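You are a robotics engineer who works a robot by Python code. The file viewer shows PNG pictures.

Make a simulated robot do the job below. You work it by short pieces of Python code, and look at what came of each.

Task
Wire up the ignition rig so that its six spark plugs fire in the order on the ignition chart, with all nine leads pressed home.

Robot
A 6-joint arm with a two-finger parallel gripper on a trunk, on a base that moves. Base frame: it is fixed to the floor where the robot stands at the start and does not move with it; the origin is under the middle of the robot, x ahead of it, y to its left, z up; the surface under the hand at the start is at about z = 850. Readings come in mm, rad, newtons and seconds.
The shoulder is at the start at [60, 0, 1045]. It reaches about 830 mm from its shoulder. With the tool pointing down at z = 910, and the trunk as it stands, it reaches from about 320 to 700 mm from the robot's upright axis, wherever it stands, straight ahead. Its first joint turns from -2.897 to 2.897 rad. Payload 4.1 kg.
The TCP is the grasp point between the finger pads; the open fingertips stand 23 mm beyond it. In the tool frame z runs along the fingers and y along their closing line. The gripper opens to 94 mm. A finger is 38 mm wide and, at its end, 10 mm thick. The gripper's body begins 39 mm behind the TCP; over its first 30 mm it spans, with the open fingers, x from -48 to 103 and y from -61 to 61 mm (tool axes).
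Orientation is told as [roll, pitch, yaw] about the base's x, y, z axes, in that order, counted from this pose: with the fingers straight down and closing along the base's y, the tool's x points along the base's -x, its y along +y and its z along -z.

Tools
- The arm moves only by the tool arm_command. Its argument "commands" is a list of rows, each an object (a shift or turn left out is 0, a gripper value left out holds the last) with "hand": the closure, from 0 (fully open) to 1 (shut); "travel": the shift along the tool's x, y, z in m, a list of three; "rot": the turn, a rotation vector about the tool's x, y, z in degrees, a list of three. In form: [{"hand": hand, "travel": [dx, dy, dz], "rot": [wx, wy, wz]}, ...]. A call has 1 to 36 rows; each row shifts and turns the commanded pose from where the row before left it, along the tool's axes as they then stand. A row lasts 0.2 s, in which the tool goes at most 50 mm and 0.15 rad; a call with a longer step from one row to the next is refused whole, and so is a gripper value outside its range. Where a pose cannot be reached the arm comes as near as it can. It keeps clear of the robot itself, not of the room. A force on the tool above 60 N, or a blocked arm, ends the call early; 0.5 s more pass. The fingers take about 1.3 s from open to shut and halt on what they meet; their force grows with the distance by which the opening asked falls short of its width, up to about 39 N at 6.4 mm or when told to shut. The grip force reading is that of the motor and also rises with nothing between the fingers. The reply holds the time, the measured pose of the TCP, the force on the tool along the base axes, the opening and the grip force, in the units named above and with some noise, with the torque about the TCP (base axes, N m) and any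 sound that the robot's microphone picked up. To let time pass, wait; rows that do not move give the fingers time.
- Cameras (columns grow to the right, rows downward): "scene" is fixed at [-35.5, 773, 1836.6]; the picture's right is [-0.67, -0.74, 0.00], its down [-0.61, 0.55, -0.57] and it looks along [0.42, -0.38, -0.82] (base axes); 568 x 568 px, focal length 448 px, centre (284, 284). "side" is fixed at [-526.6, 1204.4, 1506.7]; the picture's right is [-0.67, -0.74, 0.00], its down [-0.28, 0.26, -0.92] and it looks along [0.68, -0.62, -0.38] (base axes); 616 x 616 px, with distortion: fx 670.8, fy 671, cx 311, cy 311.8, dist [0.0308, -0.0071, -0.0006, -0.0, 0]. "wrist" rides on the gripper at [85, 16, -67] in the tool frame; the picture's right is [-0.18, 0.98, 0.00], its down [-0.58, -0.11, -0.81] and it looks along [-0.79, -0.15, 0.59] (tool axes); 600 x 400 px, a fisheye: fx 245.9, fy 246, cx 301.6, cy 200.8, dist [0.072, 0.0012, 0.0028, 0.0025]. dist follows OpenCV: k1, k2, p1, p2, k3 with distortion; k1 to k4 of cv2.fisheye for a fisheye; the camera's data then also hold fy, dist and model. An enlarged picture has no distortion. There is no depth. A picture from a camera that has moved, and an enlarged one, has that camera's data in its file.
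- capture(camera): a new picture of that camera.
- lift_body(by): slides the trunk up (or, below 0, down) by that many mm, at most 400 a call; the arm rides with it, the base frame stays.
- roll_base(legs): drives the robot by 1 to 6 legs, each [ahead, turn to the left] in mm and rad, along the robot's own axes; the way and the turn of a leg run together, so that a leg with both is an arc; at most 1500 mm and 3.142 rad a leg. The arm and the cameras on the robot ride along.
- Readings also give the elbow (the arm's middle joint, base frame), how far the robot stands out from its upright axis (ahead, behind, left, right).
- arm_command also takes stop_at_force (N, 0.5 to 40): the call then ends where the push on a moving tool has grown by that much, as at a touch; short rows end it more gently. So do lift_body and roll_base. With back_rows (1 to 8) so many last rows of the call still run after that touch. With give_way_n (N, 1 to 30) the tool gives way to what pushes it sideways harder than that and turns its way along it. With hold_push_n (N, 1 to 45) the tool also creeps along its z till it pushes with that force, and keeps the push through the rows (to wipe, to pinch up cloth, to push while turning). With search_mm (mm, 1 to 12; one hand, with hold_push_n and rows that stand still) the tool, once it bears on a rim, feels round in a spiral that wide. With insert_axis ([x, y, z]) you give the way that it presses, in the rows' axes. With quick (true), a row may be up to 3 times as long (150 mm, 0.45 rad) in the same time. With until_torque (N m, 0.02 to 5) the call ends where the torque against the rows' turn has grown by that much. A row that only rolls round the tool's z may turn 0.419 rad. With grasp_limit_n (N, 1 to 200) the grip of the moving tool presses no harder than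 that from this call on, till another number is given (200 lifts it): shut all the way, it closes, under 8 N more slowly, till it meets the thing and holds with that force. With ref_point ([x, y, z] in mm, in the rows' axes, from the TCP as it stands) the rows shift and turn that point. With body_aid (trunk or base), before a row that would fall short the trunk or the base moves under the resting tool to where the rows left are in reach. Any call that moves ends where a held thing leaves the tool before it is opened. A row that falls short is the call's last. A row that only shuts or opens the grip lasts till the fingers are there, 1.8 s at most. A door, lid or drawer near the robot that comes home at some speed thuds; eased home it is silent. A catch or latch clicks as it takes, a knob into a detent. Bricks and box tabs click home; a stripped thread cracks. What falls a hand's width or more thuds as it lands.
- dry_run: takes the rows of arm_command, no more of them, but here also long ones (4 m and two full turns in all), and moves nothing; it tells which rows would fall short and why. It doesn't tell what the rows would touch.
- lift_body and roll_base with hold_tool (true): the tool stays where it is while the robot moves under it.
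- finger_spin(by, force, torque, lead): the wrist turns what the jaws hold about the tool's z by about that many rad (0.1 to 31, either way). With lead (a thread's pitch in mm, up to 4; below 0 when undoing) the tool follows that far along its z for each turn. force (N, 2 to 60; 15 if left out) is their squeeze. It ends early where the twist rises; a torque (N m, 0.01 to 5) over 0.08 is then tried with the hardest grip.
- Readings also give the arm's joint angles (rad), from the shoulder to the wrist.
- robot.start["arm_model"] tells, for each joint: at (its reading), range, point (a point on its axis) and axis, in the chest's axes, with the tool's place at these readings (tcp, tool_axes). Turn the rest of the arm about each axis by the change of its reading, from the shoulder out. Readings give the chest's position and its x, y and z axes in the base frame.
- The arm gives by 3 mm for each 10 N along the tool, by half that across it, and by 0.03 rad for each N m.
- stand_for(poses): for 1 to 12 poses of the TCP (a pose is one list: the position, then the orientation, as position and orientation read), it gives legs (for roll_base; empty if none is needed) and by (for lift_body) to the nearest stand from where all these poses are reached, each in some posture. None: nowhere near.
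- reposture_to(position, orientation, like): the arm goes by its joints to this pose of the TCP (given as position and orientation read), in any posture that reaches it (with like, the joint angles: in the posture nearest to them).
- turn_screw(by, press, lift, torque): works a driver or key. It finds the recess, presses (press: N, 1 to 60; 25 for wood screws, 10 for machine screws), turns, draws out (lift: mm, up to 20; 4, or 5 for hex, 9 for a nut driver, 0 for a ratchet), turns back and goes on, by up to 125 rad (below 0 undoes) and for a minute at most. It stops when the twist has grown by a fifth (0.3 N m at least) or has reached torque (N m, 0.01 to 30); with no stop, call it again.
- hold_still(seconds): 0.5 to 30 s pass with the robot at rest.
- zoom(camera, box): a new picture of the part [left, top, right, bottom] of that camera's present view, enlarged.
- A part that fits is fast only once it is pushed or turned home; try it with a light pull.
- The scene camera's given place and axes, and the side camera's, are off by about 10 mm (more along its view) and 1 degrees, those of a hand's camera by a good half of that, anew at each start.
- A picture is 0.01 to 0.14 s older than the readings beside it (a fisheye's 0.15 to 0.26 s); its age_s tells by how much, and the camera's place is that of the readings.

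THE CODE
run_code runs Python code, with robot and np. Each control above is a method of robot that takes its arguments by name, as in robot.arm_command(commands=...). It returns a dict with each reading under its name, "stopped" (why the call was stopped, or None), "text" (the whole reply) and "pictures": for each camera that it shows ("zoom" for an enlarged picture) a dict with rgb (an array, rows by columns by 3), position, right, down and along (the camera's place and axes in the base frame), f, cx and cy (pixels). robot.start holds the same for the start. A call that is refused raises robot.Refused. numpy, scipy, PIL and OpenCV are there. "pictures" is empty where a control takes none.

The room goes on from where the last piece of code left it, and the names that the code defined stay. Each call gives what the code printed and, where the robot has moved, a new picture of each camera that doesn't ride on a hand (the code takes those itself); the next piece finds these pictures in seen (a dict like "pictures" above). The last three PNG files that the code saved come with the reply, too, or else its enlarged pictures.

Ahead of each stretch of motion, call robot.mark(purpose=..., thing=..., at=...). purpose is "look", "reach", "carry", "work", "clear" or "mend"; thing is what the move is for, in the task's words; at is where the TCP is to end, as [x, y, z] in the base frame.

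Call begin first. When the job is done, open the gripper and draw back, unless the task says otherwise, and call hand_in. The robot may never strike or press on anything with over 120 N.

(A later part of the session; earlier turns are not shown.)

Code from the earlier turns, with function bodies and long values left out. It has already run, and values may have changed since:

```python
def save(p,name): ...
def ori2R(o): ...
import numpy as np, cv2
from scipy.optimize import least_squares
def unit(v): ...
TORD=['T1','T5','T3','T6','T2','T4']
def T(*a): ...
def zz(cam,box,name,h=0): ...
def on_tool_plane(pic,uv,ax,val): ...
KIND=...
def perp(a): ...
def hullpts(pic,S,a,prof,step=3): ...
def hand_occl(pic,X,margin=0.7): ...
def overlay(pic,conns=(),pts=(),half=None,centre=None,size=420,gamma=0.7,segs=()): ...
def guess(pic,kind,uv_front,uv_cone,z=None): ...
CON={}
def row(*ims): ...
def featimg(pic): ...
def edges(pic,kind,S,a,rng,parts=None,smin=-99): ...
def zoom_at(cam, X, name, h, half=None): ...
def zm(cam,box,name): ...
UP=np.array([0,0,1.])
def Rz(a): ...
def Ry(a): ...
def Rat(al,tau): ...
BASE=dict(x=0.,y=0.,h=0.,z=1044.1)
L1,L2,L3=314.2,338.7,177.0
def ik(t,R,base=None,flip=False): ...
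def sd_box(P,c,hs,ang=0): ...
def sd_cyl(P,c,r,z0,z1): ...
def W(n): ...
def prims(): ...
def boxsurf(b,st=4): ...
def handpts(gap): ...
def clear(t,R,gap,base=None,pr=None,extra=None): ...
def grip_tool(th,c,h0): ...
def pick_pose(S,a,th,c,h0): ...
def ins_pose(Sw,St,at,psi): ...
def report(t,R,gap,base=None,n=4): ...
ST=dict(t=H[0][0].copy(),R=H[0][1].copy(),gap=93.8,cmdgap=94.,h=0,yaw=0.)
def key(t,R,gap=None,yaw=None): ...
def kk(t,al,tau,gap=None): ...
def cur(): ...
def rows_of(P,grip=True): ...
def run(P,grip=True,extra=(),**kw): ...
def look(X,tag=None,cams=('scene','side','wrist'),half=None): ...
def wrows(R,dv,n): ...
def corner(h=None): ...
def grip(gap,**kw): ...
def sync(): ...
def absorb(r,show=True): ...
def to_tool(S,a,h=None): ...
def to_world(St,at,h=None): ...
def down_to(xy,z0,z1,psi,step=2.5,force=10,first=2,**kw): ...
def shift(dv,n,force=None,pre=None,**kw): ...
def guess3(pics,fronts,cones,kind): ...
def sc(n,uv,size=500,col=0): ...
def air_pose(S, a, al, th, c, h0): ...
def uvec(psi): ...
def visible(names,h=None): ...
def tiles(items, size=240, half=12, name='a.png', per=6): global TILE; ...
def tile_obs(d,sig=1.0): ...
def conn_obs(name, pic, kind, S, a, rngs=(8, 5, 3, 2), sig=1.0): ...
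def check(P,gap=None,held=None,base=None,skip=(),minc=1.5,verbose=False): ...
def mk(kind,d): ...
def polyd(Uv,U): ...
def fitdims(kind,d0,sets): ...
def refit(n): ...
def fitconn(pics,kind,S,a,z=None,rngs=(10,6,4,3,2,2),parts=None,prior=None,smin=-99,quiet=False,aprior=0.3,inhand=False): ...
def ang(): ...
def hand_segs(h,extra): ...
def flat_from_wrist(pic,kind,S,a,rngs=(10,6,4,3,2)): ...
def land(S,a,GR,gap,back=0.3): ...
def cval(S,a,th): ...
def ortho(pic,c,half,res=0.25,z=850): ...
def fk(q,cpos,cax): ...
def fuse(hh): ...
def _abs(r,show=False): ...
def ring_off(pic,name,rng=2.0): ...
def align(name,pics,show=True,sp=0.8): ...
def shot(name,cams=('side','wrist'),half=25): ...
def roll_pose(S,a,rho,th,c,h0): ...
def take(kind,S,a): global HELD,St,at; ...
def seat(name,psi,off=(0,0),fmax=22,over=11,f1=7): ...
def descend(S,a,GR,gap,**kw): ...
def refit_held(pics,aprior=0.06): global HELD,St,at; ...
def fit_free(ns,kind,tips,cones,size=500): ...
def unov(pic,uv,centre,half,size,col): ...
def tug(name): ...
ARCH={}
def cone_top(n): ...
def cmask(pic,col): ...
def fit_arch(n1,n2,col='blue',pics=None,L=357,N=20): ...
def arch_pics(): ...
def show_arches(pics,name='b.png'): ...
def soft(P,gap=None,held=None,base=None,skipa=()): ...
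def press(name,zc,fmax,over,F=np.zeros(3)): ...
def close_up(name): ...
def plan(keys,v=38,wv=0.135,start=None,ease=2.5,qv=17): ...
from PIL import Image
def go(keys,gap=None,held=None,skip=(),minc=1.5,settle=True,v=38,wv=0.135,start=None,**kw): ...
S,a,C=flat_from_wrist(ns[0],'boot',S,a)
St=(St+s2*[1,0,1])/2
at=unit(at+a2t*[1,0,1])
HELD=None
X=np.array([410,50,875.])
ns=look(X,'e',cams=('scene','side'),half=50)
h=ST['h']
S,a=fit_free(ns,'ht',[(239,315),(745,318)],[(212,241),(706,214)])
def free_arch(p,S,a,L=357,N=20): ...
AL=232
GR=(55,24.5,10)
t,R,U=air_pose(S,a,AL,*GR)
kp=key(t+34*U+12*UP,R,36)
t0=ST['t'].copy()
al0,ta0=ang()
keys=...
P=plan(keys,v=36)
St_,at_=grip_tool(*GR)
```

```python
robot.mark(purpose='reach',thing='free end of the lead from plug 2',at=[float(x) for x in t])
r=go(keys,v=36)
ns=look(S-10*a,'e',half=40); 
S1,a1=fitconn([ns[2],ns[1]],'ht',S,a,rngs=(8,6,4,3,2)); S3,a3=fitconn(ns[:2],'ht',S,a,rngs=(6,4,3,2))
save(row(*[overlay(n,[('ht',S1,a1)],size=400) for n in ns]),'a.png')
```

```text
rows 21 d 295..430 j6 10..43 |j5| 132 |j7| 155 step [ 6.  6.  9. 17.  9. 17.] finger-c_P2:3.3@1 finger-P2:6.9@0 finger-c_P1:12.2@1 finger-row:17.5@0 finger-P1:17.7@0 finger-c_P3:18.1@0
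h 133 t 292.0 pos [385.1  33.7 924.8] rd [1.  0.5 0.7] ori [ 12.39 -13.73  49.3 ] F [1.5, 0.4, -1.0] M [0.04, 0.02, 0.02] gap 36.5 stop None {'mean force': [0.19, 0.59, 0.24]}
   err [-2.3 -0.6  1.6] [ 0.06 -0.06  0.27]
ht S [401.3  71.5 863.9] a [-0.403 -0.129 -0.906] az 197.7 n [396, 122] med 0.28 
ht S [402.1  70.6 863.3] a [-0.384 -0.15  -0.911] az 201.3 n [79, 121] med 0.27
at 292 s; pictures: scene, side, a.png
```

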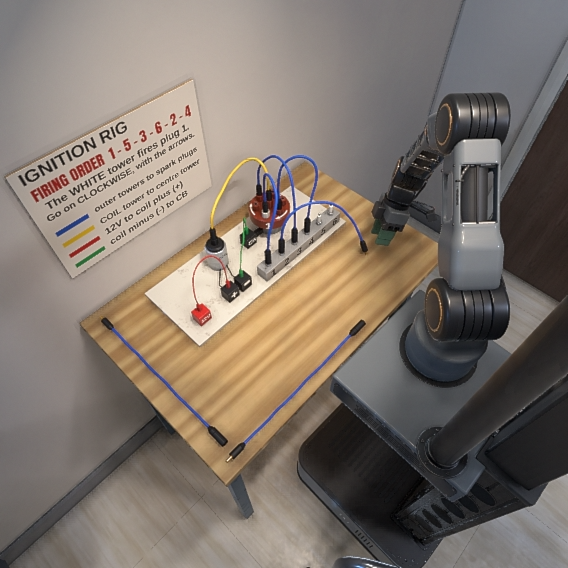

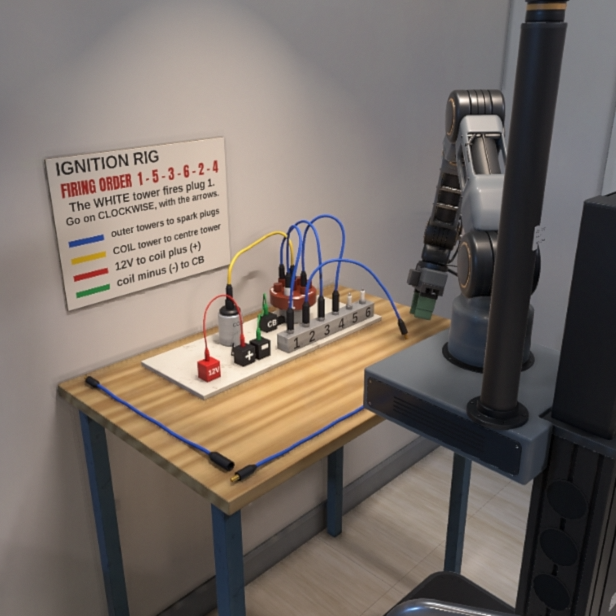

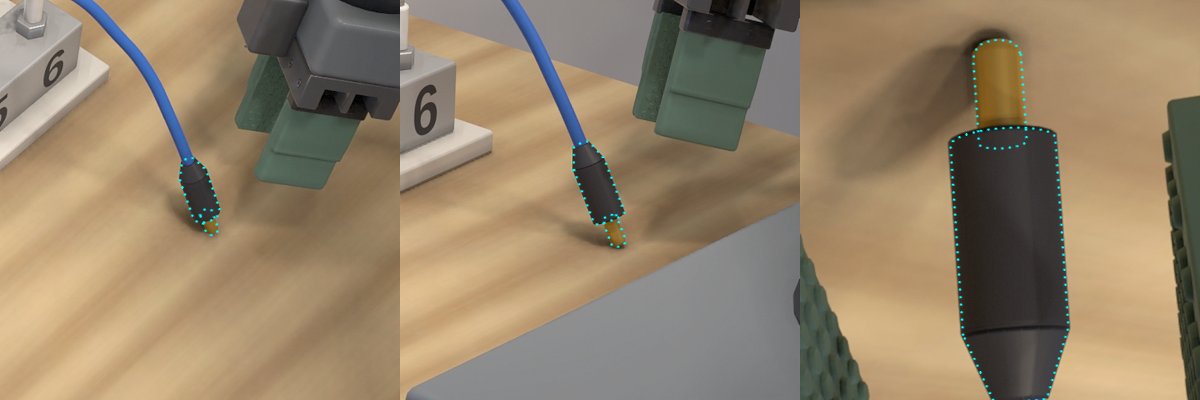

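```python
S=(S3+S1)/2; a=unit(a3+a1); t,R,U=air_pose(S,a,AL,*GR)
r=go([key(t,R,30)],v=14,stop_at_force=6)
take('ht',S,a); print(St,at,ang(),ST['t']); del ARCH[('P2','free')]
PSI=254; th,Rh=ins_pose(W('T2')+21.5*UP,St,at,PSI)
t0=ST['t'].copy(); al0,ta0=ang()
keysA=[kk(t0+[-3,12,35],232,ta0-3),kk([420,125,1040],234,-24),kk([485,160,1165],238,-33),kk([555,165,1200],244,-35),kk([618,145,1175],250,-35)]
keysB=[kk([634,132,1100],254,-35),kk([632,140,1040],254,-35),key(th,Rh)]
P=plan(keysA+keysB,v=36); print(check(P,gap=14.6,held=HELD,skip=[('held','table')],verbose=True)); soft(P,14.6,HELD)
print([np.linalg.norm(p[:3]+ori2R(p[3:6])@(St-40*at)-cone_top('P2')).round(0) for p in P])
```

```text
rows 6 d 429..437 j6 42..43 |j5| 23 |j7| 107 step [1. 1. 1. 1. 0. 1.] finger-table:17.3@6 rail-table:68.5@6 rail-row:74.0@6 finger-board:74.8@6 cam-table:81.9@6 rail-P6:82.8@6
h 134 t 294.7 pos [406.   61.7 899.8] rd [ 1.7 -0.1 -0.3] ori [ 14.16 -13.64  48.44] F [-0.1, 0.6, -0.1] M [0.0, 0.0, 0.04] gap 30.5 stop None {'mean force': [0.65, 0.33, -0.17]}
   err [1.1 0.9 0.2] [-0.32  0.13 -0.07]
h 135 t 295.3 pos [406.1  61.7 899.7] rd [ 1.6 -0.1 -0.3] ori [ 14.16 -13.64  48.44] F [0.1, 0.3, 0.2] M [-0.02, -0.03, 0.0] gap 14.5 stop None {'mean force': [0.03, 0.12, -0.07]}
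[ 4.512  0.    37.275] [0.569 0.    0.822] (np.float64(228.36858848871992), np.float64(-13.639847668841526)) [406.078  61.696 899.685]
[[ 406.   62.  900.   38.   45.  109.   22.   42. -105.]
 [ 405.   62.  902.   38.   44.  110.   23.   40. -106.]
 [ 404.   65.  910.   38.   40.  115.   27.   34. -111.]
 [ 403.   72.  931.   38.   34.  121.   36.   29. -120.]
 [ 405.   87.  963.   37.   29.  123.   37.   32. -119.]
 [ 410.  103.  994.   35.   24.  124.   37.   36. -117.]
 [ 416.  119. 1024.   34.   19.  125.   37.   40. -115.]
 [ 424.  131. 1056.   32.   15.  124.   37.   45. -112.]
 [ 436.  141. 1088.   31.   13.  121.   37.   49. -110.]
 [ 451.  149. 1118.   30.   11.  118.   38.   54. -107.]
 [ 469.  156. 1147.   29.   11.  113.   38.   58. -104.]
 [ 493.  161. 1172.   27.   13.  106.   38.   62. -102.]
 [ 522.  164. 1191.   26.   17.   98.   38.   67. -100.]
 [ 556.  165. 1200.   24.   23.   88.   37.   71.  -99.]
 [ 589.  158. 1193.   24.   30.   78.   37.   74.  -99.]
 [ 617.  146. 1176.   24.   38.   68.   36.   78. -100.]
 [ 629.  137. 1145.   24.   44.   64.   36.   78. -103.]
 [ 634.  132. 1111.   24.   48.   63.   36.   77. -107.]
 [ 634.  134. 1076.   24.   50.   65.   37.   73. -109.]
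 [ 632.  140. 1041.   24.   52.   67.   38.   69. -112.]
 [ 631.  148. 1020.   23.   53.   69.   38.   66. -113.]
 [ 630.  152. 1013.   23.   53.   70.   39.   65. -114.]]
rows 21 d 366..592 j6 29..78 |j5| 39 |j7| 120 step [ 2.  8. 10.  9.  6.  9.] held-table:-0.3@0 held-T2:7.0@21 finger-c_T4:13.7@21 finger-c_TC:18.9@21 finger-table:19.4@0 held-c_T4:23.0@21
True
   soft: P4T4-held:11@14 P4T4-finger:15@21 P4T4-rail:15@18 P4T4-motor:21@21 COILTC-finger:23@21 COILTC-held:27@21 P3T3-held:30@15
[np.float64(231.0), np.float64(230.0), np.float64(227.0), np.float64(217.0), np.float64(201.0), np.float64(188.0), np.float64(182.0), np.float64(184.0), np.float64(192.0), np.float64(205.0), np.float64(221.0), np.float64(238.0), np.float64(253.0), np.float64(264.0), np.float64(266.0), np.float64(264.0), np.float64(247.0), np.float64(226.0), np.float64(202.0), np.float64(179.0), np.float64(164.0), np.float64(158.0)]
at 295 s; pictures: scene, side
```

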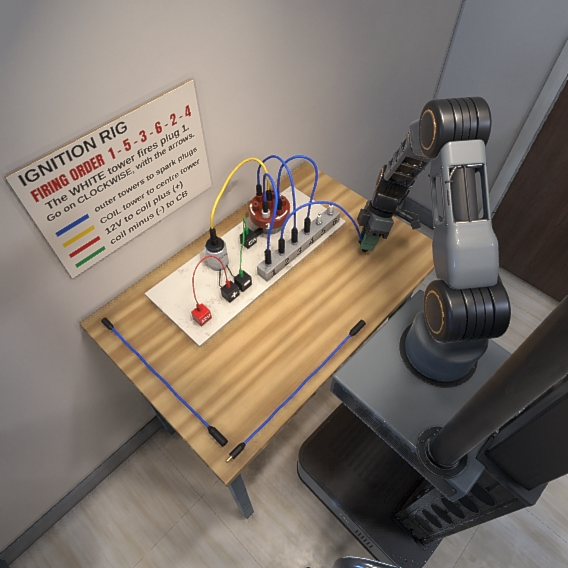

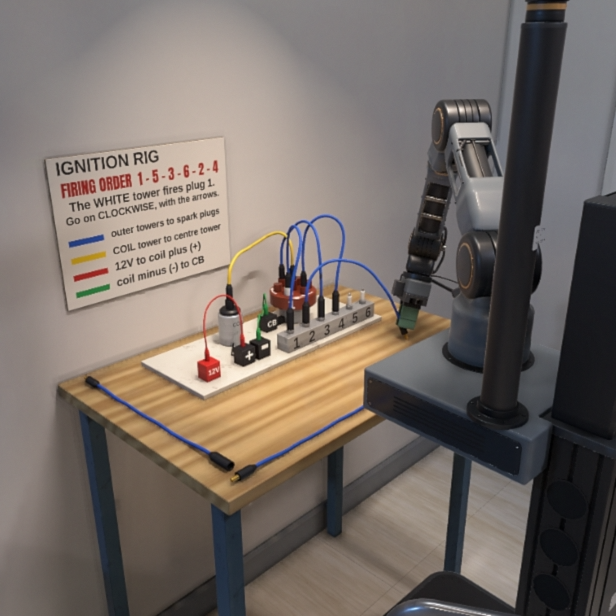

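```python
keysA=[kk(t0+[-3,12,35],232,ta0-3),kk([420,120,1040],234,-24),kk([480,135,1135],238,-33),kk([548,118,1166],245,-35),kk([618,120,1145],252,-35)]
keysB=[kk([634,130,1090],254,-35),kk([632,140,1040],254,-35),key(th,Rh)]
P=plan(keysA+keysB,v=36); check(P,gap=14.6,held=HELD,skip=[('held','table')]); w=soft(P,14.6,HELD)
print(max([np.linalg.norm(p[:3]+ori2R(p[3:6])@(St-40*at)-cone_top('P2')).round(0) for p in P]))
assert min(v[0] for v in w.values())>5
robot.mark(purpose='carry',thing='free end of the lead from plug 2 to its tower',at=[float(x) for x in th])
r=go(keysA,gap=14.6,held=HELD,skip=[('held','table')],v=36)
h=ST['h']; zz('scene',[190,80,390,280],'sa%d'%h,h); zz('side',[195,140,415,360],'da%d'%h,h)
save(row(*[overlay(n,[],size=600) for n in ['sa%d'%h,'da%d'%h]]),'b.png')
ns=look(to_world(St,at)[0],'f',half=40); Sg,ag=fitconn(ns,'ht',*to_world(St,at),rngs=(5,4,3,2),inhand=True,aprior=0.06)
save(row(*[overlay(n,[('ht',Sg,ag)],size=400) for n in ns]),'a.png')
```

```text
rows 19 d 368..592 j6 29..79 |j5| 39 |j7| 120 step [ 2.  8. 11.  9.  6.  9.] held-table:-0.3@0 held-T2:7.0@19 finger-c_T4:13.7@19 finger-c_TC:18.9@19 finger-table:19.4@0 held-c_T4:23.0@19
   soft: P4T4-held:7@12 P4T4-finger:15@19 P4T4-rail:17@16 P4T4-motor:21@19 COILTC-finger:23@19 COILTC-held:27@19 P4T4-neck:36@19
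254.0
rows 15 d 368..586 j6 29..79 |j5| 39 |j7| 120 step [ 2.  7. 11.  9.  6.  9.] held-table:-0.3@0 finger-table:19.4@0 rail-table:68.9@0 rail-row:72.9@0 finger-board:79.5@0 rail-P6:81.4@0
h 136 t 298.9 pos [ 617.6  117.6 1144.9] rd [ 0.8  0.7 -0.3] ori [  0.02 -35.26  72.09] F [-0.7, 0.6, 0.0] M [-0.07, -0.03, 0.02] gap 14.5 stop None {'mean force': [-0.13, -0.17, -0.38]}
   err [-0.4 -2.4 -0.1] [ 0.25 -0.06  0.11]
ht S [ 622.9  134.3 1111.8] a [-0.022  0.017 -1.   ] az 143.1 n [65, 81, 205] med 0.25 ('tool', array([ 4.753,  0.034, 37.17 ]), array([0.57 , 0.026, 0.821]))
at 299 s; pictures: scene, side, b.png, a.png
```

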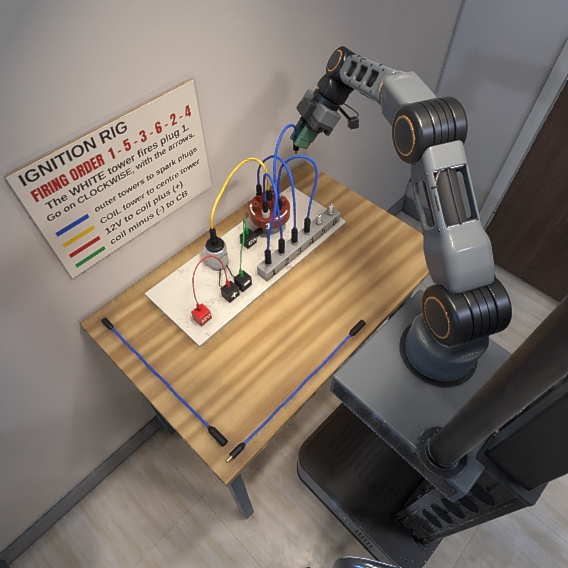

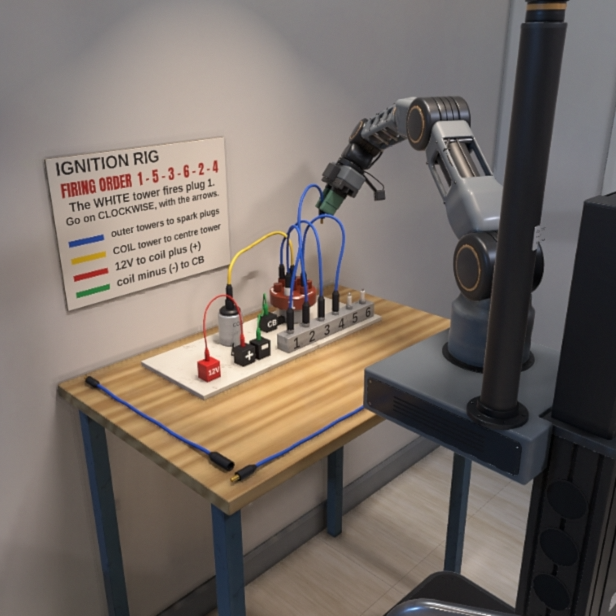

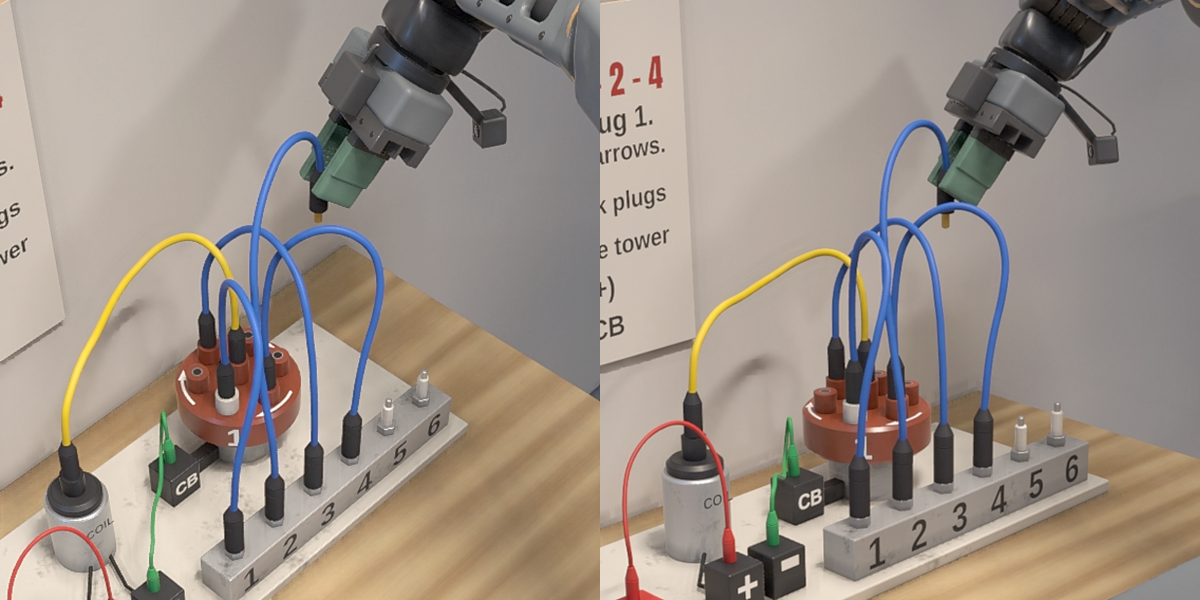

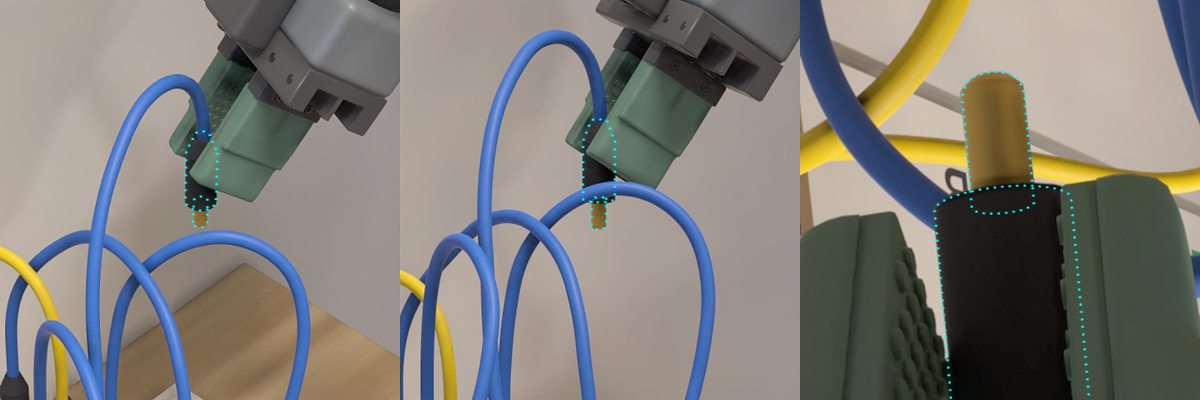

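```python
s2,a2t=to_tool(Sg,ag); St=s2*[1,0,1]; at=unit(a2t*[1,0,1]); HELD=('ht',St,at)
th,Rh=ins_pose(W('T2')+20.5*UP,St,at,PSI)
r=go([kk([631,131,1095],254,-35),kk([631,144,1040],254,-35),key(th,Rh)],gap=14.6,held=HELD,v=22)
ns=look(W('T2')+10*UP); d=align('T2',ns)
save(row(*[overlay(n,[],size=600) for n in arch_pics()]),'b.png')
```

```text
rows 9 d 574..590 j6 65..79 |j5| 39 |j7| 114 step [1. 2. 2. 1. 2. 1.] held-T2:6.0@9 finger-c_T4:12.9@9 finger-c_TC:18.6@9 held-c_T4:23.0@9 held-c_TC:23.1@9 held-TC:24.2@9
h 137 t 301.3 pos [ 630.3  152.3 1012.7] rd [1.7 0.3 0.3] ori [  0.12 -34.61  73.61] F [0.1, 0.1, 1.1] M [0.02, 0.0, 0.01] gap 14.5 stop None {'mean force': [0.04, -0.38, 0.54]}
   err [-0.2  0.3  1.2] [-0.09  0.13 -0.32]
sc137 hole mm [-0.1  -0.15] tip mm [-0.71 -0.15]
si137 hole mm [ 1.95 -2.  ] tip mm [-1.    0.09]
wr137 hole mm [0.8 0.3] tip mm [0.21 0.15]
hole_eff - W [-1.21 -1.27  1.07]  move [-0.97 -1.42 -7.07]
at 301 s; pictures: scene, side, a.png, b.png
```

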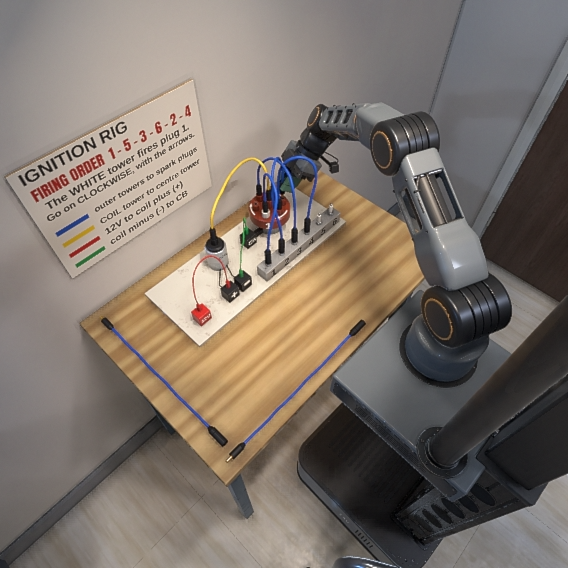

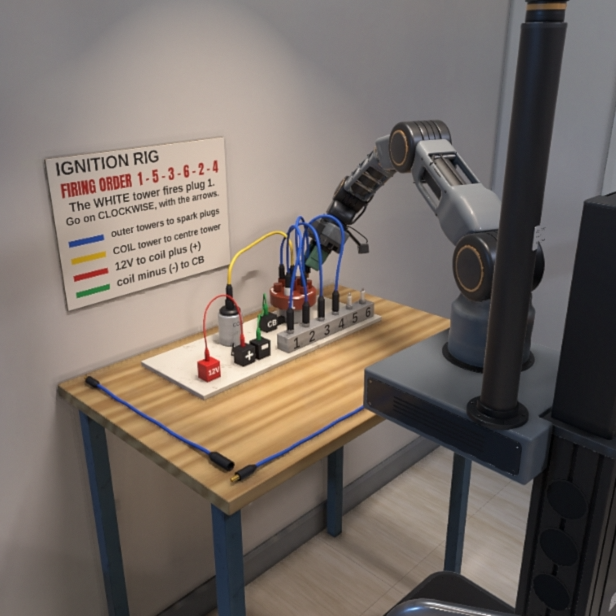

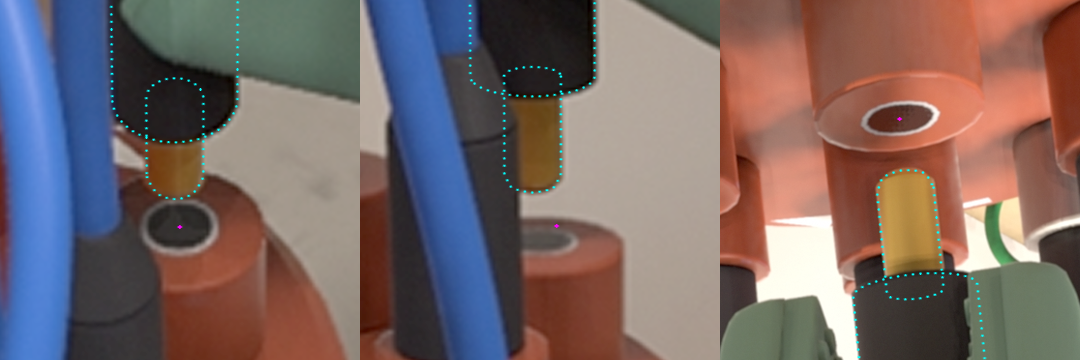

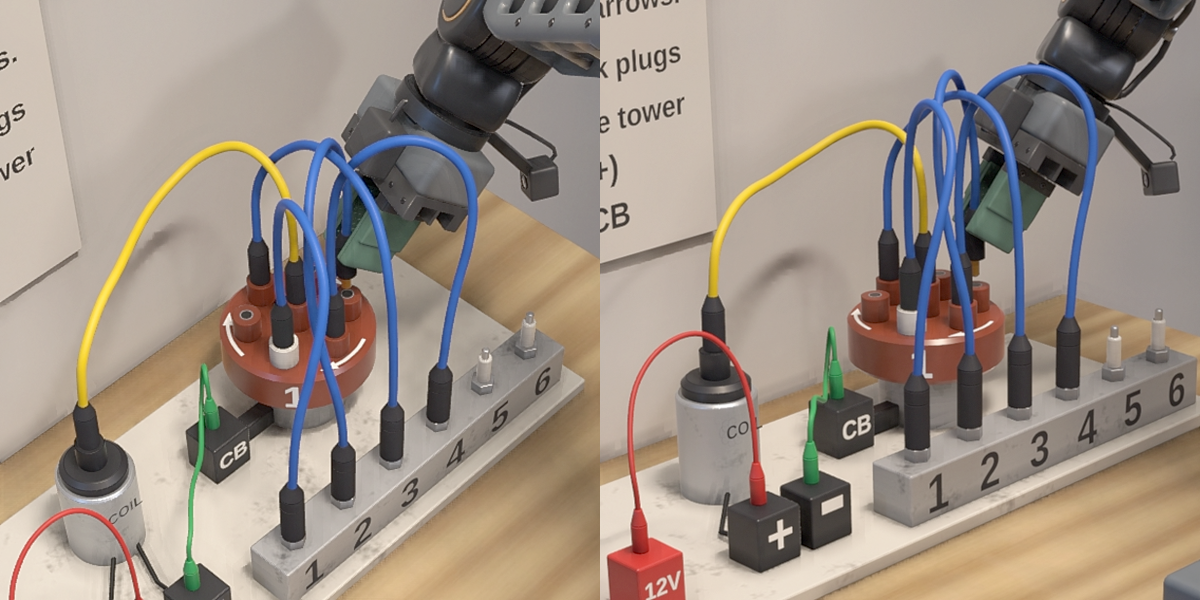

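```python
d=align('T2',[ns[0],ns[2]],show=False)
ok=seat('T2',PSI,off=d,fmax=23.5,over=10,f1=9); print(ok); close_up('T2')
```

```text
sc137 hole mm [-0.1  -0.15] tip mm [-0.71 -0.15]
wr137 hole mm [0.8 0.3] tip mm [0.21 0.15]
hole_eff - W [-0.66 -0.15  0.38]  move [-0.43 -0.29 -7.76]
h 138 t 303.3 pos [ 630.3  151.7 1000.1] rd [ 1.2  0.1 -1. ] ori [ -0.06 -34.85  74.31] F [0.4, 0.4, 5.3] M [0.1, -0.01, 0.01] gap 14.5 stop None {}
   err [ 0.4 -0.2  2.5] [ 0.09 -0.08  0.27]
   S [635.  168.4 966.9]
h 139 t 305.3 pos [630.5 151.  990.7] rd [2.  1.  0.7] ori [ -0.34 -35.38  74.53] F [-1.9, 1.4, 22.2] M [0.31, -0.02, 0.03] gap 14.4 stop None {'heard': 'snap'}
   S [635.4 168.  957.6] seat z target 957.8
True
at 305 s; pictures: scene, side, a.png
```

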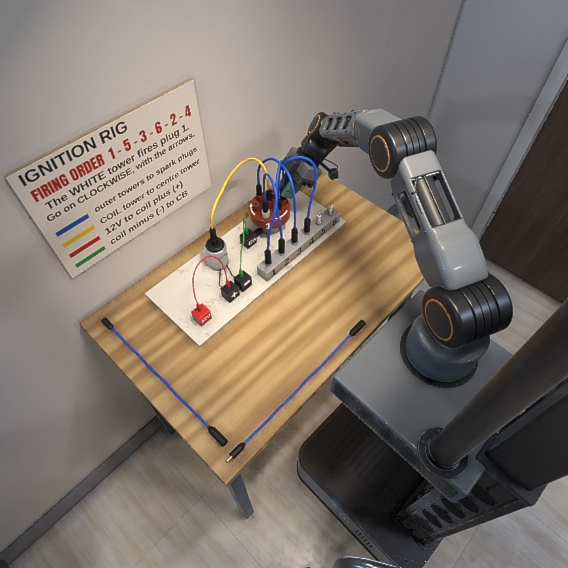

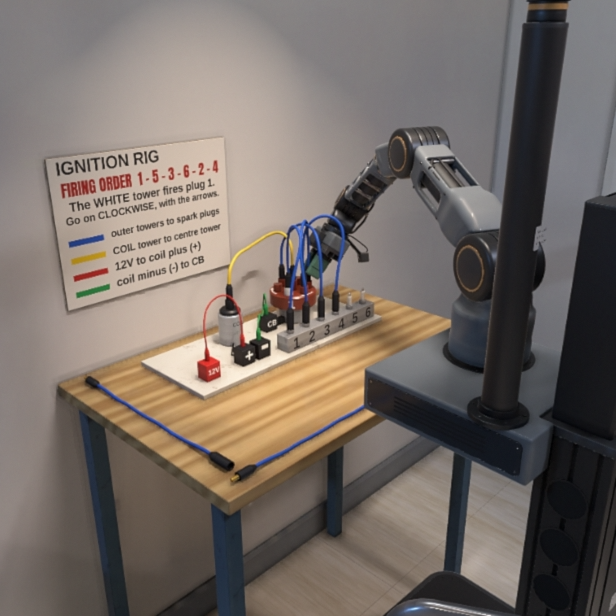

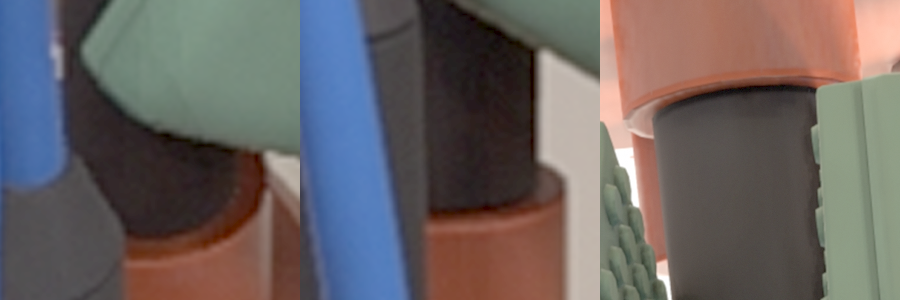

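```python
tug('T2'); HELD=None
robot.mark(purpose='clear',thing='lead in the tower for plug 2',at=[float(x) for x in ST['t']+40*uvec(254)+20*UP])
grip(24); close_up('T2')
import time
pics=arch_pics()
fit_arch('P2','T2',pics=pics)
for k_ in [('P3','T3'),('P4','T4'),('P1','T1')]: fit_arch(*k_,pics=pics)
save(row(*[overlay(n,[],list(np.vstack([ARCH[k] for k in ARCH])),size=600) for n in pics]),'b.png')
S,a=refit('Eb'); print(S,a); a[2]=0; a=unit(a); S[2]=858.4
for thh in (45,50,56):
    t,R,al=pick_pose(S,a,thh,30,7.3); report(t,R,25,n=7); report(t+20*UP,R,28,n=5)
```

```text
h 140 t 306.6 pos [630.2 151.6 991.1] rd [2.3 0.7 0.5] ori [ -0.37 -34.81  74.38] F [1.7, -1.5, 0.3] M [0.02, -0.08, -0.01] gap 14.4 stop None {'mean force': [2.25, -1.15, 0.25]}
h 141 t 307.5 pos [630.9 151.9 991.4] rd [1.7 0.6 0.3] ori [ -0.34 -34.56  74.31] F [2.0, -2.8, -5.2] M [-0.1, -0.09, -0.07] gap 14.4 stop None {'mean force': [2.2, -2.37, -5.95]}
   rose 0.5
h 142 t 309.1 pos [630.7 151.9 991. ] rd [ 1.6  0.3 -0.1] ori [ -0.31 -34.57  74.31] F [-0.2, 0.1, 0.6] M [-0.04, 0.02, 0.04] gap 24.2 stop None {'mean force': [0.08, -0.17, -0.18]}
('P2', 'T2') apex [ 586.  224. 1118.]
('P3', 'T3') apex [ 610.  201. 1113.]
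('P4', 'T4') apex [ 580.  162. 1128.]
('P1', 'T1') apex [ 572.  283. 1117.]
[252.869 244.658 858.316] [ 0.079 -0.997 -0.002]
 t [250. 277. 881.] d 275 q [-38.  46. 143. -63.  40.  12.] [(1.1, 'finger', 'table'), (29.7, 'motor', 'table'), (40.0, 'rail', 'table'), (66.2, 'neck', 'table'), (106.0, 'wrist', 'table'), (120.0, 'fore', 'table'), (124.8, 'cam', 'table')]
 t [250. 277. 901.] d 265 q [-38.  42. 145. -60.  41.   8.] [(21.1, 'finger', 'table'), (49.7, 'motor', 'table'), (60.0, 'rail', 'table'), (86.2, 'neck', 'table'), (126.0, 'wrist', 'table')]
 t [250. 280. 880.] d 288 q [-41.  49. 141. -59.  44.  11.] [(1.1, 'finger', 'table'), (23.6, 'motor', 'table'), (35.6, 'rail', 'table'), (57.6, 'neck', 'table'), (94.2, 'wrist', 'table'), (108.2, 'fore', 'table'), (120.2, 'cam', 'table')]
 t [250. 280. 900.] d 277 q [-41.  44. 143. -57.  46.   8.] [(21.1, 'finger', 'table'), (43.6, 'motor', 'table'), (55.6, 'rail', 'table'), (77.6, 'neck', 'table'), (114.2, 'wrist', 'table')]
 t [250. 283. 880.] d 304 q [-43.  53. 137. -55.  50.  10.] [(1.1, 'finger', 'table'), (16.1, 'motor', 'table'), (30.0, 'rail', 'table'), (46.9, 'neck', 'table'), (78.7, 'wrist', 'table'), (92.7, 'fore', 'table'), (113.5, 'cam', 'table')]
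 t [250. 283. 900.] d 293 q [-43.  48. 140. -53.  51.   7.] [(21.1, 'finger', 'table'), (36.1, 'motor', 'table'), (50.0, 'rail', 'table'), (66.9, 'neck', 'table'), (98.7, 'wrist', 'table')]
at 309 s; pictures: scene, side, a.png, b.png
```

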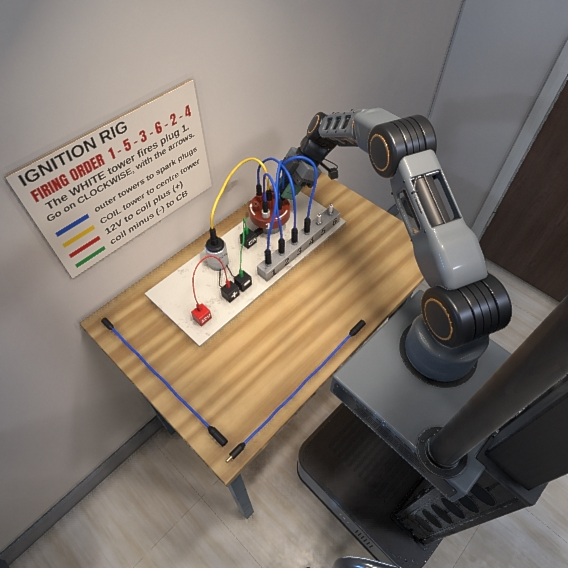

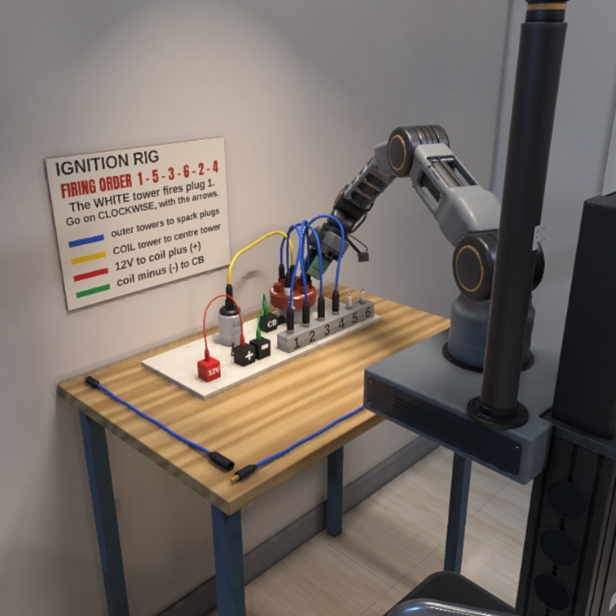

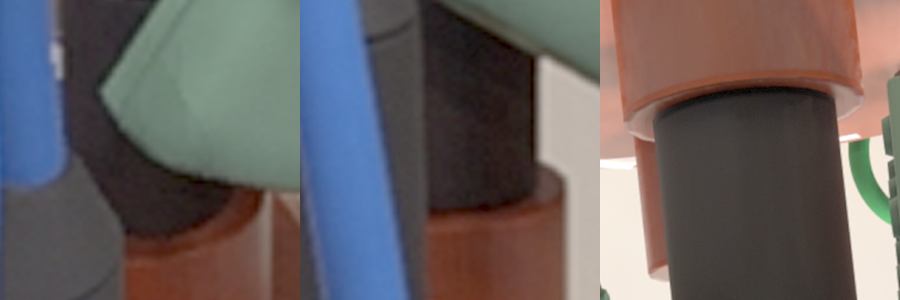

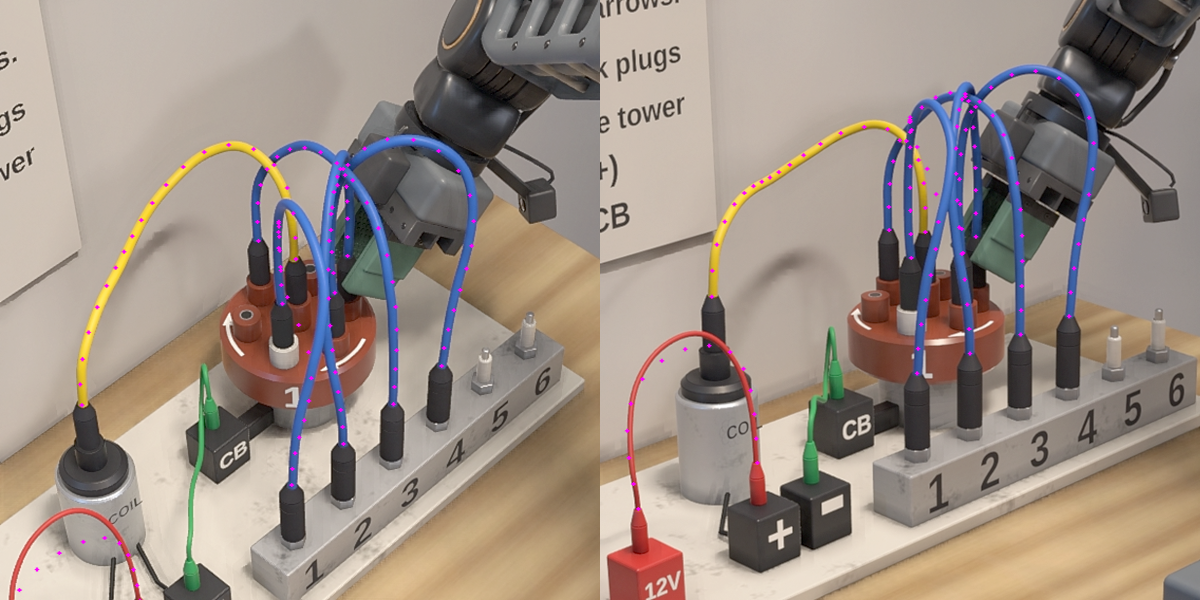

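```python
print(ST['r']['text'][-900:])
St_,at_=grip_tool(55,24.5,10)
for psi in (244,254,264,274,284):
    th,Rh=ins_pose(W('T6'),St_,at_,psi); print(psi,end=''); report(th,Rh,22)
for psi in (90,105,120,135):
    th,Rh=ins_pose(W('T5'),St_,at_,psi); print(psi,end=''); report(th,Rh,22); soft([key(th,Rh,16)],16,('ht',St_,at_))
```

```text
t: 309.1
position: [632.3, 152.2, 990.9]
orientation: [-0.005, -0.604, 1.297]
wrist_force: [-0.2, 0.1, 0.6]
mean force: [0.08, -0.17, -0.18]
moment: [-0.04, 0.02, 0.04]
finger_gap: 24.2
gripper_force: 0.0
joint angles: [0.391, 0.967, 0.0, 1.223, 0.686, 1.107, -2.011]
elbow: [325.9, 159.0, 1302.8]
joints allow a turn about the tool's z of: [4.887, -0.873]
trunk travel left (down, up): [-586.0, 4.0]
robot x, y, heading: [5.7, 247.6, 0.045]
stands out: [667.0, 255.0, 298.0, 283.0]
chest position: [5.0, 249.8, 1155.5]
chest axes: [[0.9991, 0.0413, 0.0], [-0.0413, 0.9991, 0.0], [0.0, 0.0, 1.0]]
244 t [665. 155. 990.] d 587 q [  21.   58.   65.   41.   60. -105.] [(1.4, 'finger', 'c_T2'), (3.1, 'finger', 'T2'), (7.5, 'finger', 'c_TC'), (10.6, 'finger', 'T6')]
254 t [668. 153. 990.] d 608 q [  21.   63.   55.   38.   69. -109.] [(4.2, 'finger', 'c_T2'), (6.8, 'finger', 'T2'), (9.1, 'finger', 'c_TC'), (10.6, 'finger', 'T6')]
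264 t [671. 153. 990.] d 629 q [  21.   69.   44.   35.   78. -113.] [(6.4, 'finger', 'c_T2'), (10.5, 'finger', 'T2'), (10.6, 'finger', 'T6'), (11.9, 'finger', 'c_TC')]
274 t [675. 153. 990.] d 649 q [  20.   79.   25.   32.   91. -116.] [(8.6, 'finger', 'c_T2'), (10.6, 'finger', 'T6'), (13.8, 'finger', 'T2'), (15.4, 'finger', 'c_TC')]
284 t [678. 153. 990.] d 668 q None [(9.0, 'finger', 'c_T2'), (10.6, 'finger', 'T6'), (12.0, 'finger', 'c_T3'), (16.5, 'finger', 'T2')]
90 t [668. 256. 990.] d 613 q [ -8.  64.  53. -36.  73. 114.] [(9.4, 'finger', 'c_T1'), (10.6, 'finger', 'T5'), (14.0, 'finger', 'c_T3'), (15.0, 'finger', 'T1')]
   soft: COILTC-rail:-2@0 COILTC-neck:0@0 COILTC-cam:4@0 P1T1-finger:15@0 P1T1-rail:21@0 P3T3-finger:22@0 P1T1-motor:25@0
105 t [664. 255. 990.] d 582 q [ -8.  57.  67. -41.  60. 108.] [(-2.6, 'cam', 'c_COIL'), (6.2, 'finger', 'c_T1'), (10.3, 'finger', 'T1'), (10.6, 'finger', 'T5')]
   soft: COILTC-rail:-1@0 COILTC-neck:0@0 COILTC-cam:4@0 P1T1-rail:10@0 P1T1-finger:13@0 P1T1-motor:23@0 COILTC-finger:24@0
120 t [659. 253. 990.] d 551 q [ -7.  52.  78. -47.  47. 101.] [(2.8, 'finger', 'c_T1'), (4.4, 'finger', 'T1'), (8.0, 'finger', 'c_TC'), (10.6, 'finger', 'T5')]
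   soft: P1T1-rail:1@0 COILTC-rail:7@0 P1T1-finger:9@0 COILTC-neck:17@0 P1T1-motor:18@0 P1T1-neck:18@0 COILTC-finger:21@0
135 t [655. 250. 990.] d 524 q [ -5.  47.  86. -52.  35.  93.] [(-2.7, 'finger', 'c_T1'), (2.7, 'finger', 'T1'), (7.6, 'finger', 'c_TC'), (10.6, 'finger', 'T5')]
   soft: P1T1-wrist:-5@0 P1T1-neck:-1@0 P1T1-rail:-0@0 P1T1-finger:2@0 P1T1-fore:6@0 P1T1-motor:12@0 P4T4-rail:17@0
at 309 s; pictures: none, as the robot has not moved
```

```python
from PIL import ImageDraw
im=Image.new('RGB',(900,800),'white'); dr=ImageDraw.Draw(im)
f=lambda p:(850-(p[1]-20)*2.0,780-(p[0]-480)*2.0)
for k_,A in ARCH.items():
    dr.line([f(p) for p in A],fill={'COIL':'orange','V12':'red'}.get(k_[0],'blue'),width=3)
    for p in A[::2]: dr.text(f(p),'%d'%(p[2]-900),fill='black')
for n in TORD+['TC','COIL']+['P%d'%i for i in range(1,7)]:
    x,y=f(W(n)); dr.ellipse([x-16,y-16,x+16,y+16],outline='gray'); dr.text((x+16,y+8),n,fill='red')
im.save('a.png'); print(L3,BASE)
for n in ('Fb','Fp','Fh','Ft','Ep','Eh'):
    if n in CON: print(n,CON[n])
print(list(CON))
```

```text
177.0 {'x': 5.0, 'y': 249.8, 'h': 0.04131368241315338, 'z': 1155.5}
Fb (array([250.66 , 682.257, 858.4  ]), array([-0.996, -0.085,  0.002]))
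Fp (array([695.803, 719.785, 857.547]), array([ 0.997,  0.079, -0.003]))
Ep (array([222.407, 688.425, 857.611]), array([-0.077,  0.997,  0.002]))
['Ab', 'Bb', 'Y1', 'G1', 'Ap', 'Bp', 'R1', 'R2', 'Y2', 'Cb', 'Cp', 'Db', 'Dp', 'Eb', 'Ep', 'Fb', 'Fp', 'G2']
at 309 s; pictures: a.png
```

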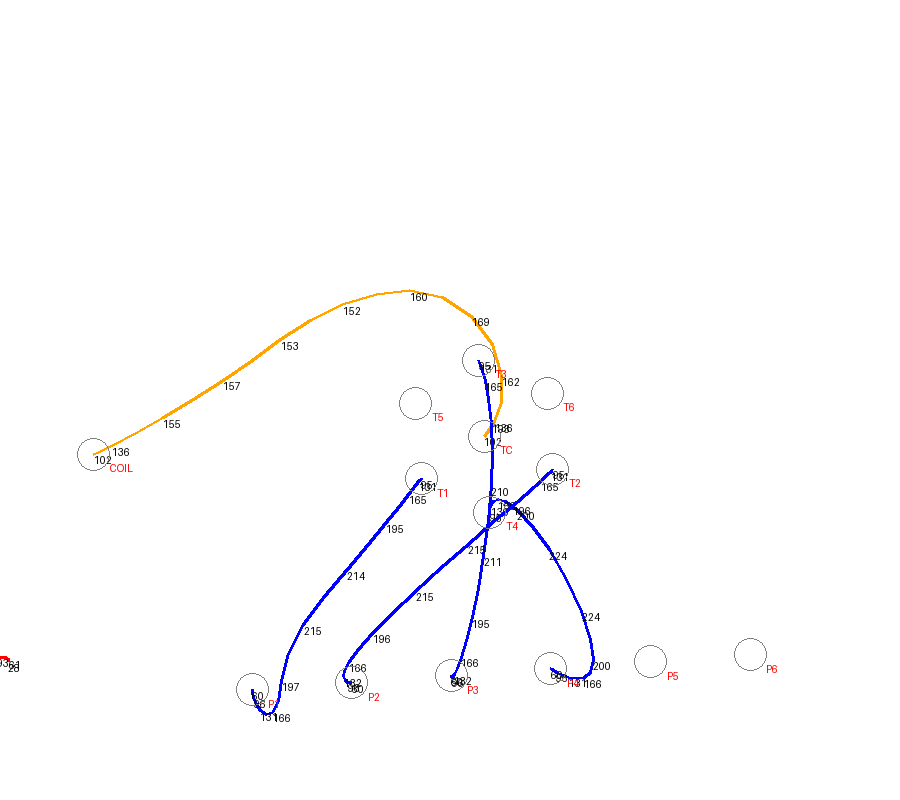

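```python
S,a=refit('Fb'); print(S,a); a[2]=0; a=unit(a); S[2]=858.4
for thh in (45,50,56):
    t,R,al=pick_pose(S,a,thh,30,7.3); report(t,R,25,n=4)
    St_,at_=grip_tool(thh,30,7.3)
    for psi in (220,235,250):
        th,Rh=ins_pose(W('P6')-29.2*UP,St_,at_,psi); print('   ',psi,end=''); report(th,Rh,24,n=3)
```

```text
[250.662 682.258 858.531] [-0.996 -0.084  0.002]
 t [283. 685. 881.] d 580 q [-50.  70.  67.  32.  79.  31.] [(1.1, 'finger', 'table'), (29.7, 'motor', 'table'), (40.0, 'rail', 'table'), (66.2, 'neck', 'table')]
    220 t [526.  56. 942.] d 466 q [  40.   48.  102.   72.   47. -137.] [(6.8, 'finger', 'P6'), (12.3, 'finger', 'row'), (23.5, 'finger', 'P5')]
    235 t [530.  52. 942.] d 504 q [  40.   52.   92.   58.   56. -135.] [(6.8, 'finger', 'P6'), (12.3, 'finger', 'row'), (27.7, 'finger', 'P5')]
    250 t [535.  49. 942.] d 542 q [  39.   57.   81.   47.   67. -136.] [(6.8, 'finger', 'P6'), (12.3, 'finger', 'row'), (33.1, 'finger', 'P5')]
 t [286. 685. 880.] d 592 q [-49.  73.  63.  34.  85.  30.] [(1.1, 'finger', 'table'), (23.6, 'motor', 'table'), (35.6, 'rail', 'table'), (57.6, 'neck', 'table')]
    220 t [526.  56. 945.] d 467 q [  38.   46.  102.   66.   43. -131.] [(6.8, 'finger', 'P6'), (14.7, 'finger', 'row'), (23.5, 'finger', 'P5')]
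    235 t [530.  52. 945.] d 502 q [  39.   50.   92.   54.   53. -131.] [(6.8, 'finger', 'P6'), (14.7, 'finger', 'row'), (27.7, 'finger', 'P5')]
    250 t [535.  49. 945.] d 536 q [  38.   55.   82.   44.   63. -133.] [(6.8, 'finger', 'P6'), (14.7, 'finger', 'row'), (33.1, 'finger', 'P5')]
 t [289. 686. 880.] d 606 q [-48.  78.  57.  36.  92.  31.] [(1.1, 'finger', 'table'), (16.1, 'motor', 'table'), (30.0, 'rail', 'table'), (46.9, 'neck', 'table')]
    220 t [526.  56. 948.] d 469 q [  36.   45.  101.   58.   39. -122.] [(6.8, 'finger', 'P6'), (17.9, 'finger', 'row'), (23.5, 'finger', 'P5')]
    235 t [530.  52. 948.] d 500 q [  37.   48.   93.   47.   49. -125.] [(6.8, 'finger', 'P6'), (17.9, 'finger', 'row'), (27.7, 'finger', 'P5')]
    250 t [535.  50. 948.] d 531 q [  36.   53.   84.   39.   59. -129.] [(6.8, 'finger', 'P6'), (18.0, 'finger', 'row'), (33.1, 'finger', 'P5')]
at 309 s; pictures: none, as the robot has not moved
```

```python
GR=(50,30,7.3); t,R,al=pick_pose(S,a,*GR)
t0=ST['t'].copy(); al0,ta0=ang()
keys=[kk(t0+30*uvec(254)+12*UP,al0,ta0,24),kk([600,70,1040],250,-32,26),kk([515,45,1060],235,-20,28),kk([415,140,1055],212,0,30),kk([360,370,1015],195,24,30),kk([312,600,945],187,44,30),kk(t+20*UP,al,GR[0],28)]
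P=plan(keys,v=47); ok=check(P,verbose=True); w=soft(P)
assert ok and min(v[0] for v in w.values())>5
robot.mark(purpose='reach',thing='boot of a blue lead (for plug 6)',at=[float(x) for x in t])
r=go(keys,v=47)
ns=look(S-20*a,'e',cams=('wrist',),half=70); S,a,C=flat_from_wrist(ns[0],'boot',S,a)
save(overlay(ns[0],[('boot',)+tuple(C)],size=500,gamma=0.6),'a.png')
```

```text
[[ 631.  152.  991.   22.   55.   70.   39.   63. -115.]
 [ 628.  142.  995.   24.   55.   70.   39.   65. -116.]
 [ 620.  116. 1007.   26.   55.   69.   37.   67. -116.]
 [ 607.   80. 1032.   30.   52.   69.   35.   69. -114.]
 [ 577.   58. 1050.   32.   45.   77.   32.   65. -111.]
 [ 543.   48. 1057.   34.   38.   87.   29.   59. -107.]
 [ 512.   45. 1060.   34.   32.   95.   24.   54. -101.]
 [ 485.   55. 1060.   33.   26.  103.   19.   49.  -92.]
 [ 459.   77. 1059.   30.   21.  111.   14.   45.  -80.]
 [ 435.  106. 1057.   26.   17.  118.    7.   43.  -66.]
 [ 415.  141. 1055.   20.   14.  123.   -0.   44.  -50.]
 [ 399.  182. 1050.   12.   12.  125.   -5.   47.  -34.]
 [ 388.  225. 1044.    5.   13.  126.   -6.   50.  -22.]
 [ 380.  269. 1036.   -3.   16.  126.   -5.   53.  -12.]
 [ 371.  313. 1027.  -10.   19.  124.   -2.   56.   -4.]
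 [ 363.  357. 1018.  -16.   23.  121.    1.   59.    2.]
 [ 354.  400. 1008.  -22.   27.  117.    5.   63.    7.]
 [ 345.  443.  997.  -27.   32.  112.   10.   66.   11.]
 [ 337.  486.  985.  -32.   38.  106.   14.   69.   15.]
 [ 328.  529.  971.  -36.   44.   99.   19.   73.   18.]
 [ 319.  571.  956.  -40.   50.   92.   23.   76.   21.]
 [ 309.  612.  940.  -43.   56.   84.   27.   79.   24.]
 [ 297.  651.  920.  -46.   63.   74.   31.   82.   28.]
 [ 289.  676.  906.  -48.   68.   68.   33.   84.   30.]
 [ 286.  685.  900.  -49.   70.   65.   34.   85.   31.]]
rows 24 d 358..587 j6 43..85 |j5| 39 |j7| 116 step [ 8.  7. 10.  7.  6. 16.] finger-c_T2:4.2@1 finger-c_T4:7.5@0 finger-T2:10.8@0 finger-T6:18.4@0 finger-c_TC:19.2@0 finger-table:21.1@24
   soft: P2T2-motor:4@0 P2T2-finger:9@0 P4T4-finger:16@0 P2T2-rail:19@0 P4T4-motor:25@0 COILTC-finger:30@0 COILTC-motor:37@0
Traceback (most recent call last):
  File "code147", line 5, in <module>
    assert ok and min(v[0] for v in w.values())>5
           ^^^^^^^^^^^^^^^^^^^^^^^^^^^^^^^^^^^^^^
AssertionError
at 309 s; pictures: none, as the robot has not moved
```

```python
robot.mark(purpose='reach',thing='boot of a blue lead (for plug 6)',at=[float(x) for x in t])
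r=go(keys,v=47)
ns=look(S-20*a,'e',cams=('wrist',),half=70); S,a,C=flat_from_wrist(ns[0],'boot',S,a)
save(overlay(ns[0],[('boot',)+tuple(C)],size=500,gamma=0.6),'a.png')
```

```text
rows 24 d 358..587 j6 43..85 |j5| 39 |j7| 116 step [ 8.  7. 10.  7.  6. 16.] finger-c_T2:4.2@1 finger-c_T4:7.5@0 finger-T2:10.8@0 finger-T6:18.4@0 finger-c_TC:19.2@0 finger-table:21.1@24
h 143 t 314.4 pos [285.2 686.7 907.4] rd [0.5 0.4 0.5] ori [ 0.19 49.8   5.1 ] F [-0.4, -0.5, 1.2] M [-0.03, 0.02, 0.0] gap 28.1 stop None {'mean force': [-0.26, 0.42, 0.01]}
   err [-0.8  1.5  6.9] [ 0.14 -0.19  0.11]
flat [251.3 682.9 858.4] fit z 859.8 len 42.1 az -175.3 shift [0.6 0.6 0. ]
at 314 s; pictures: scene, side, a.png
```

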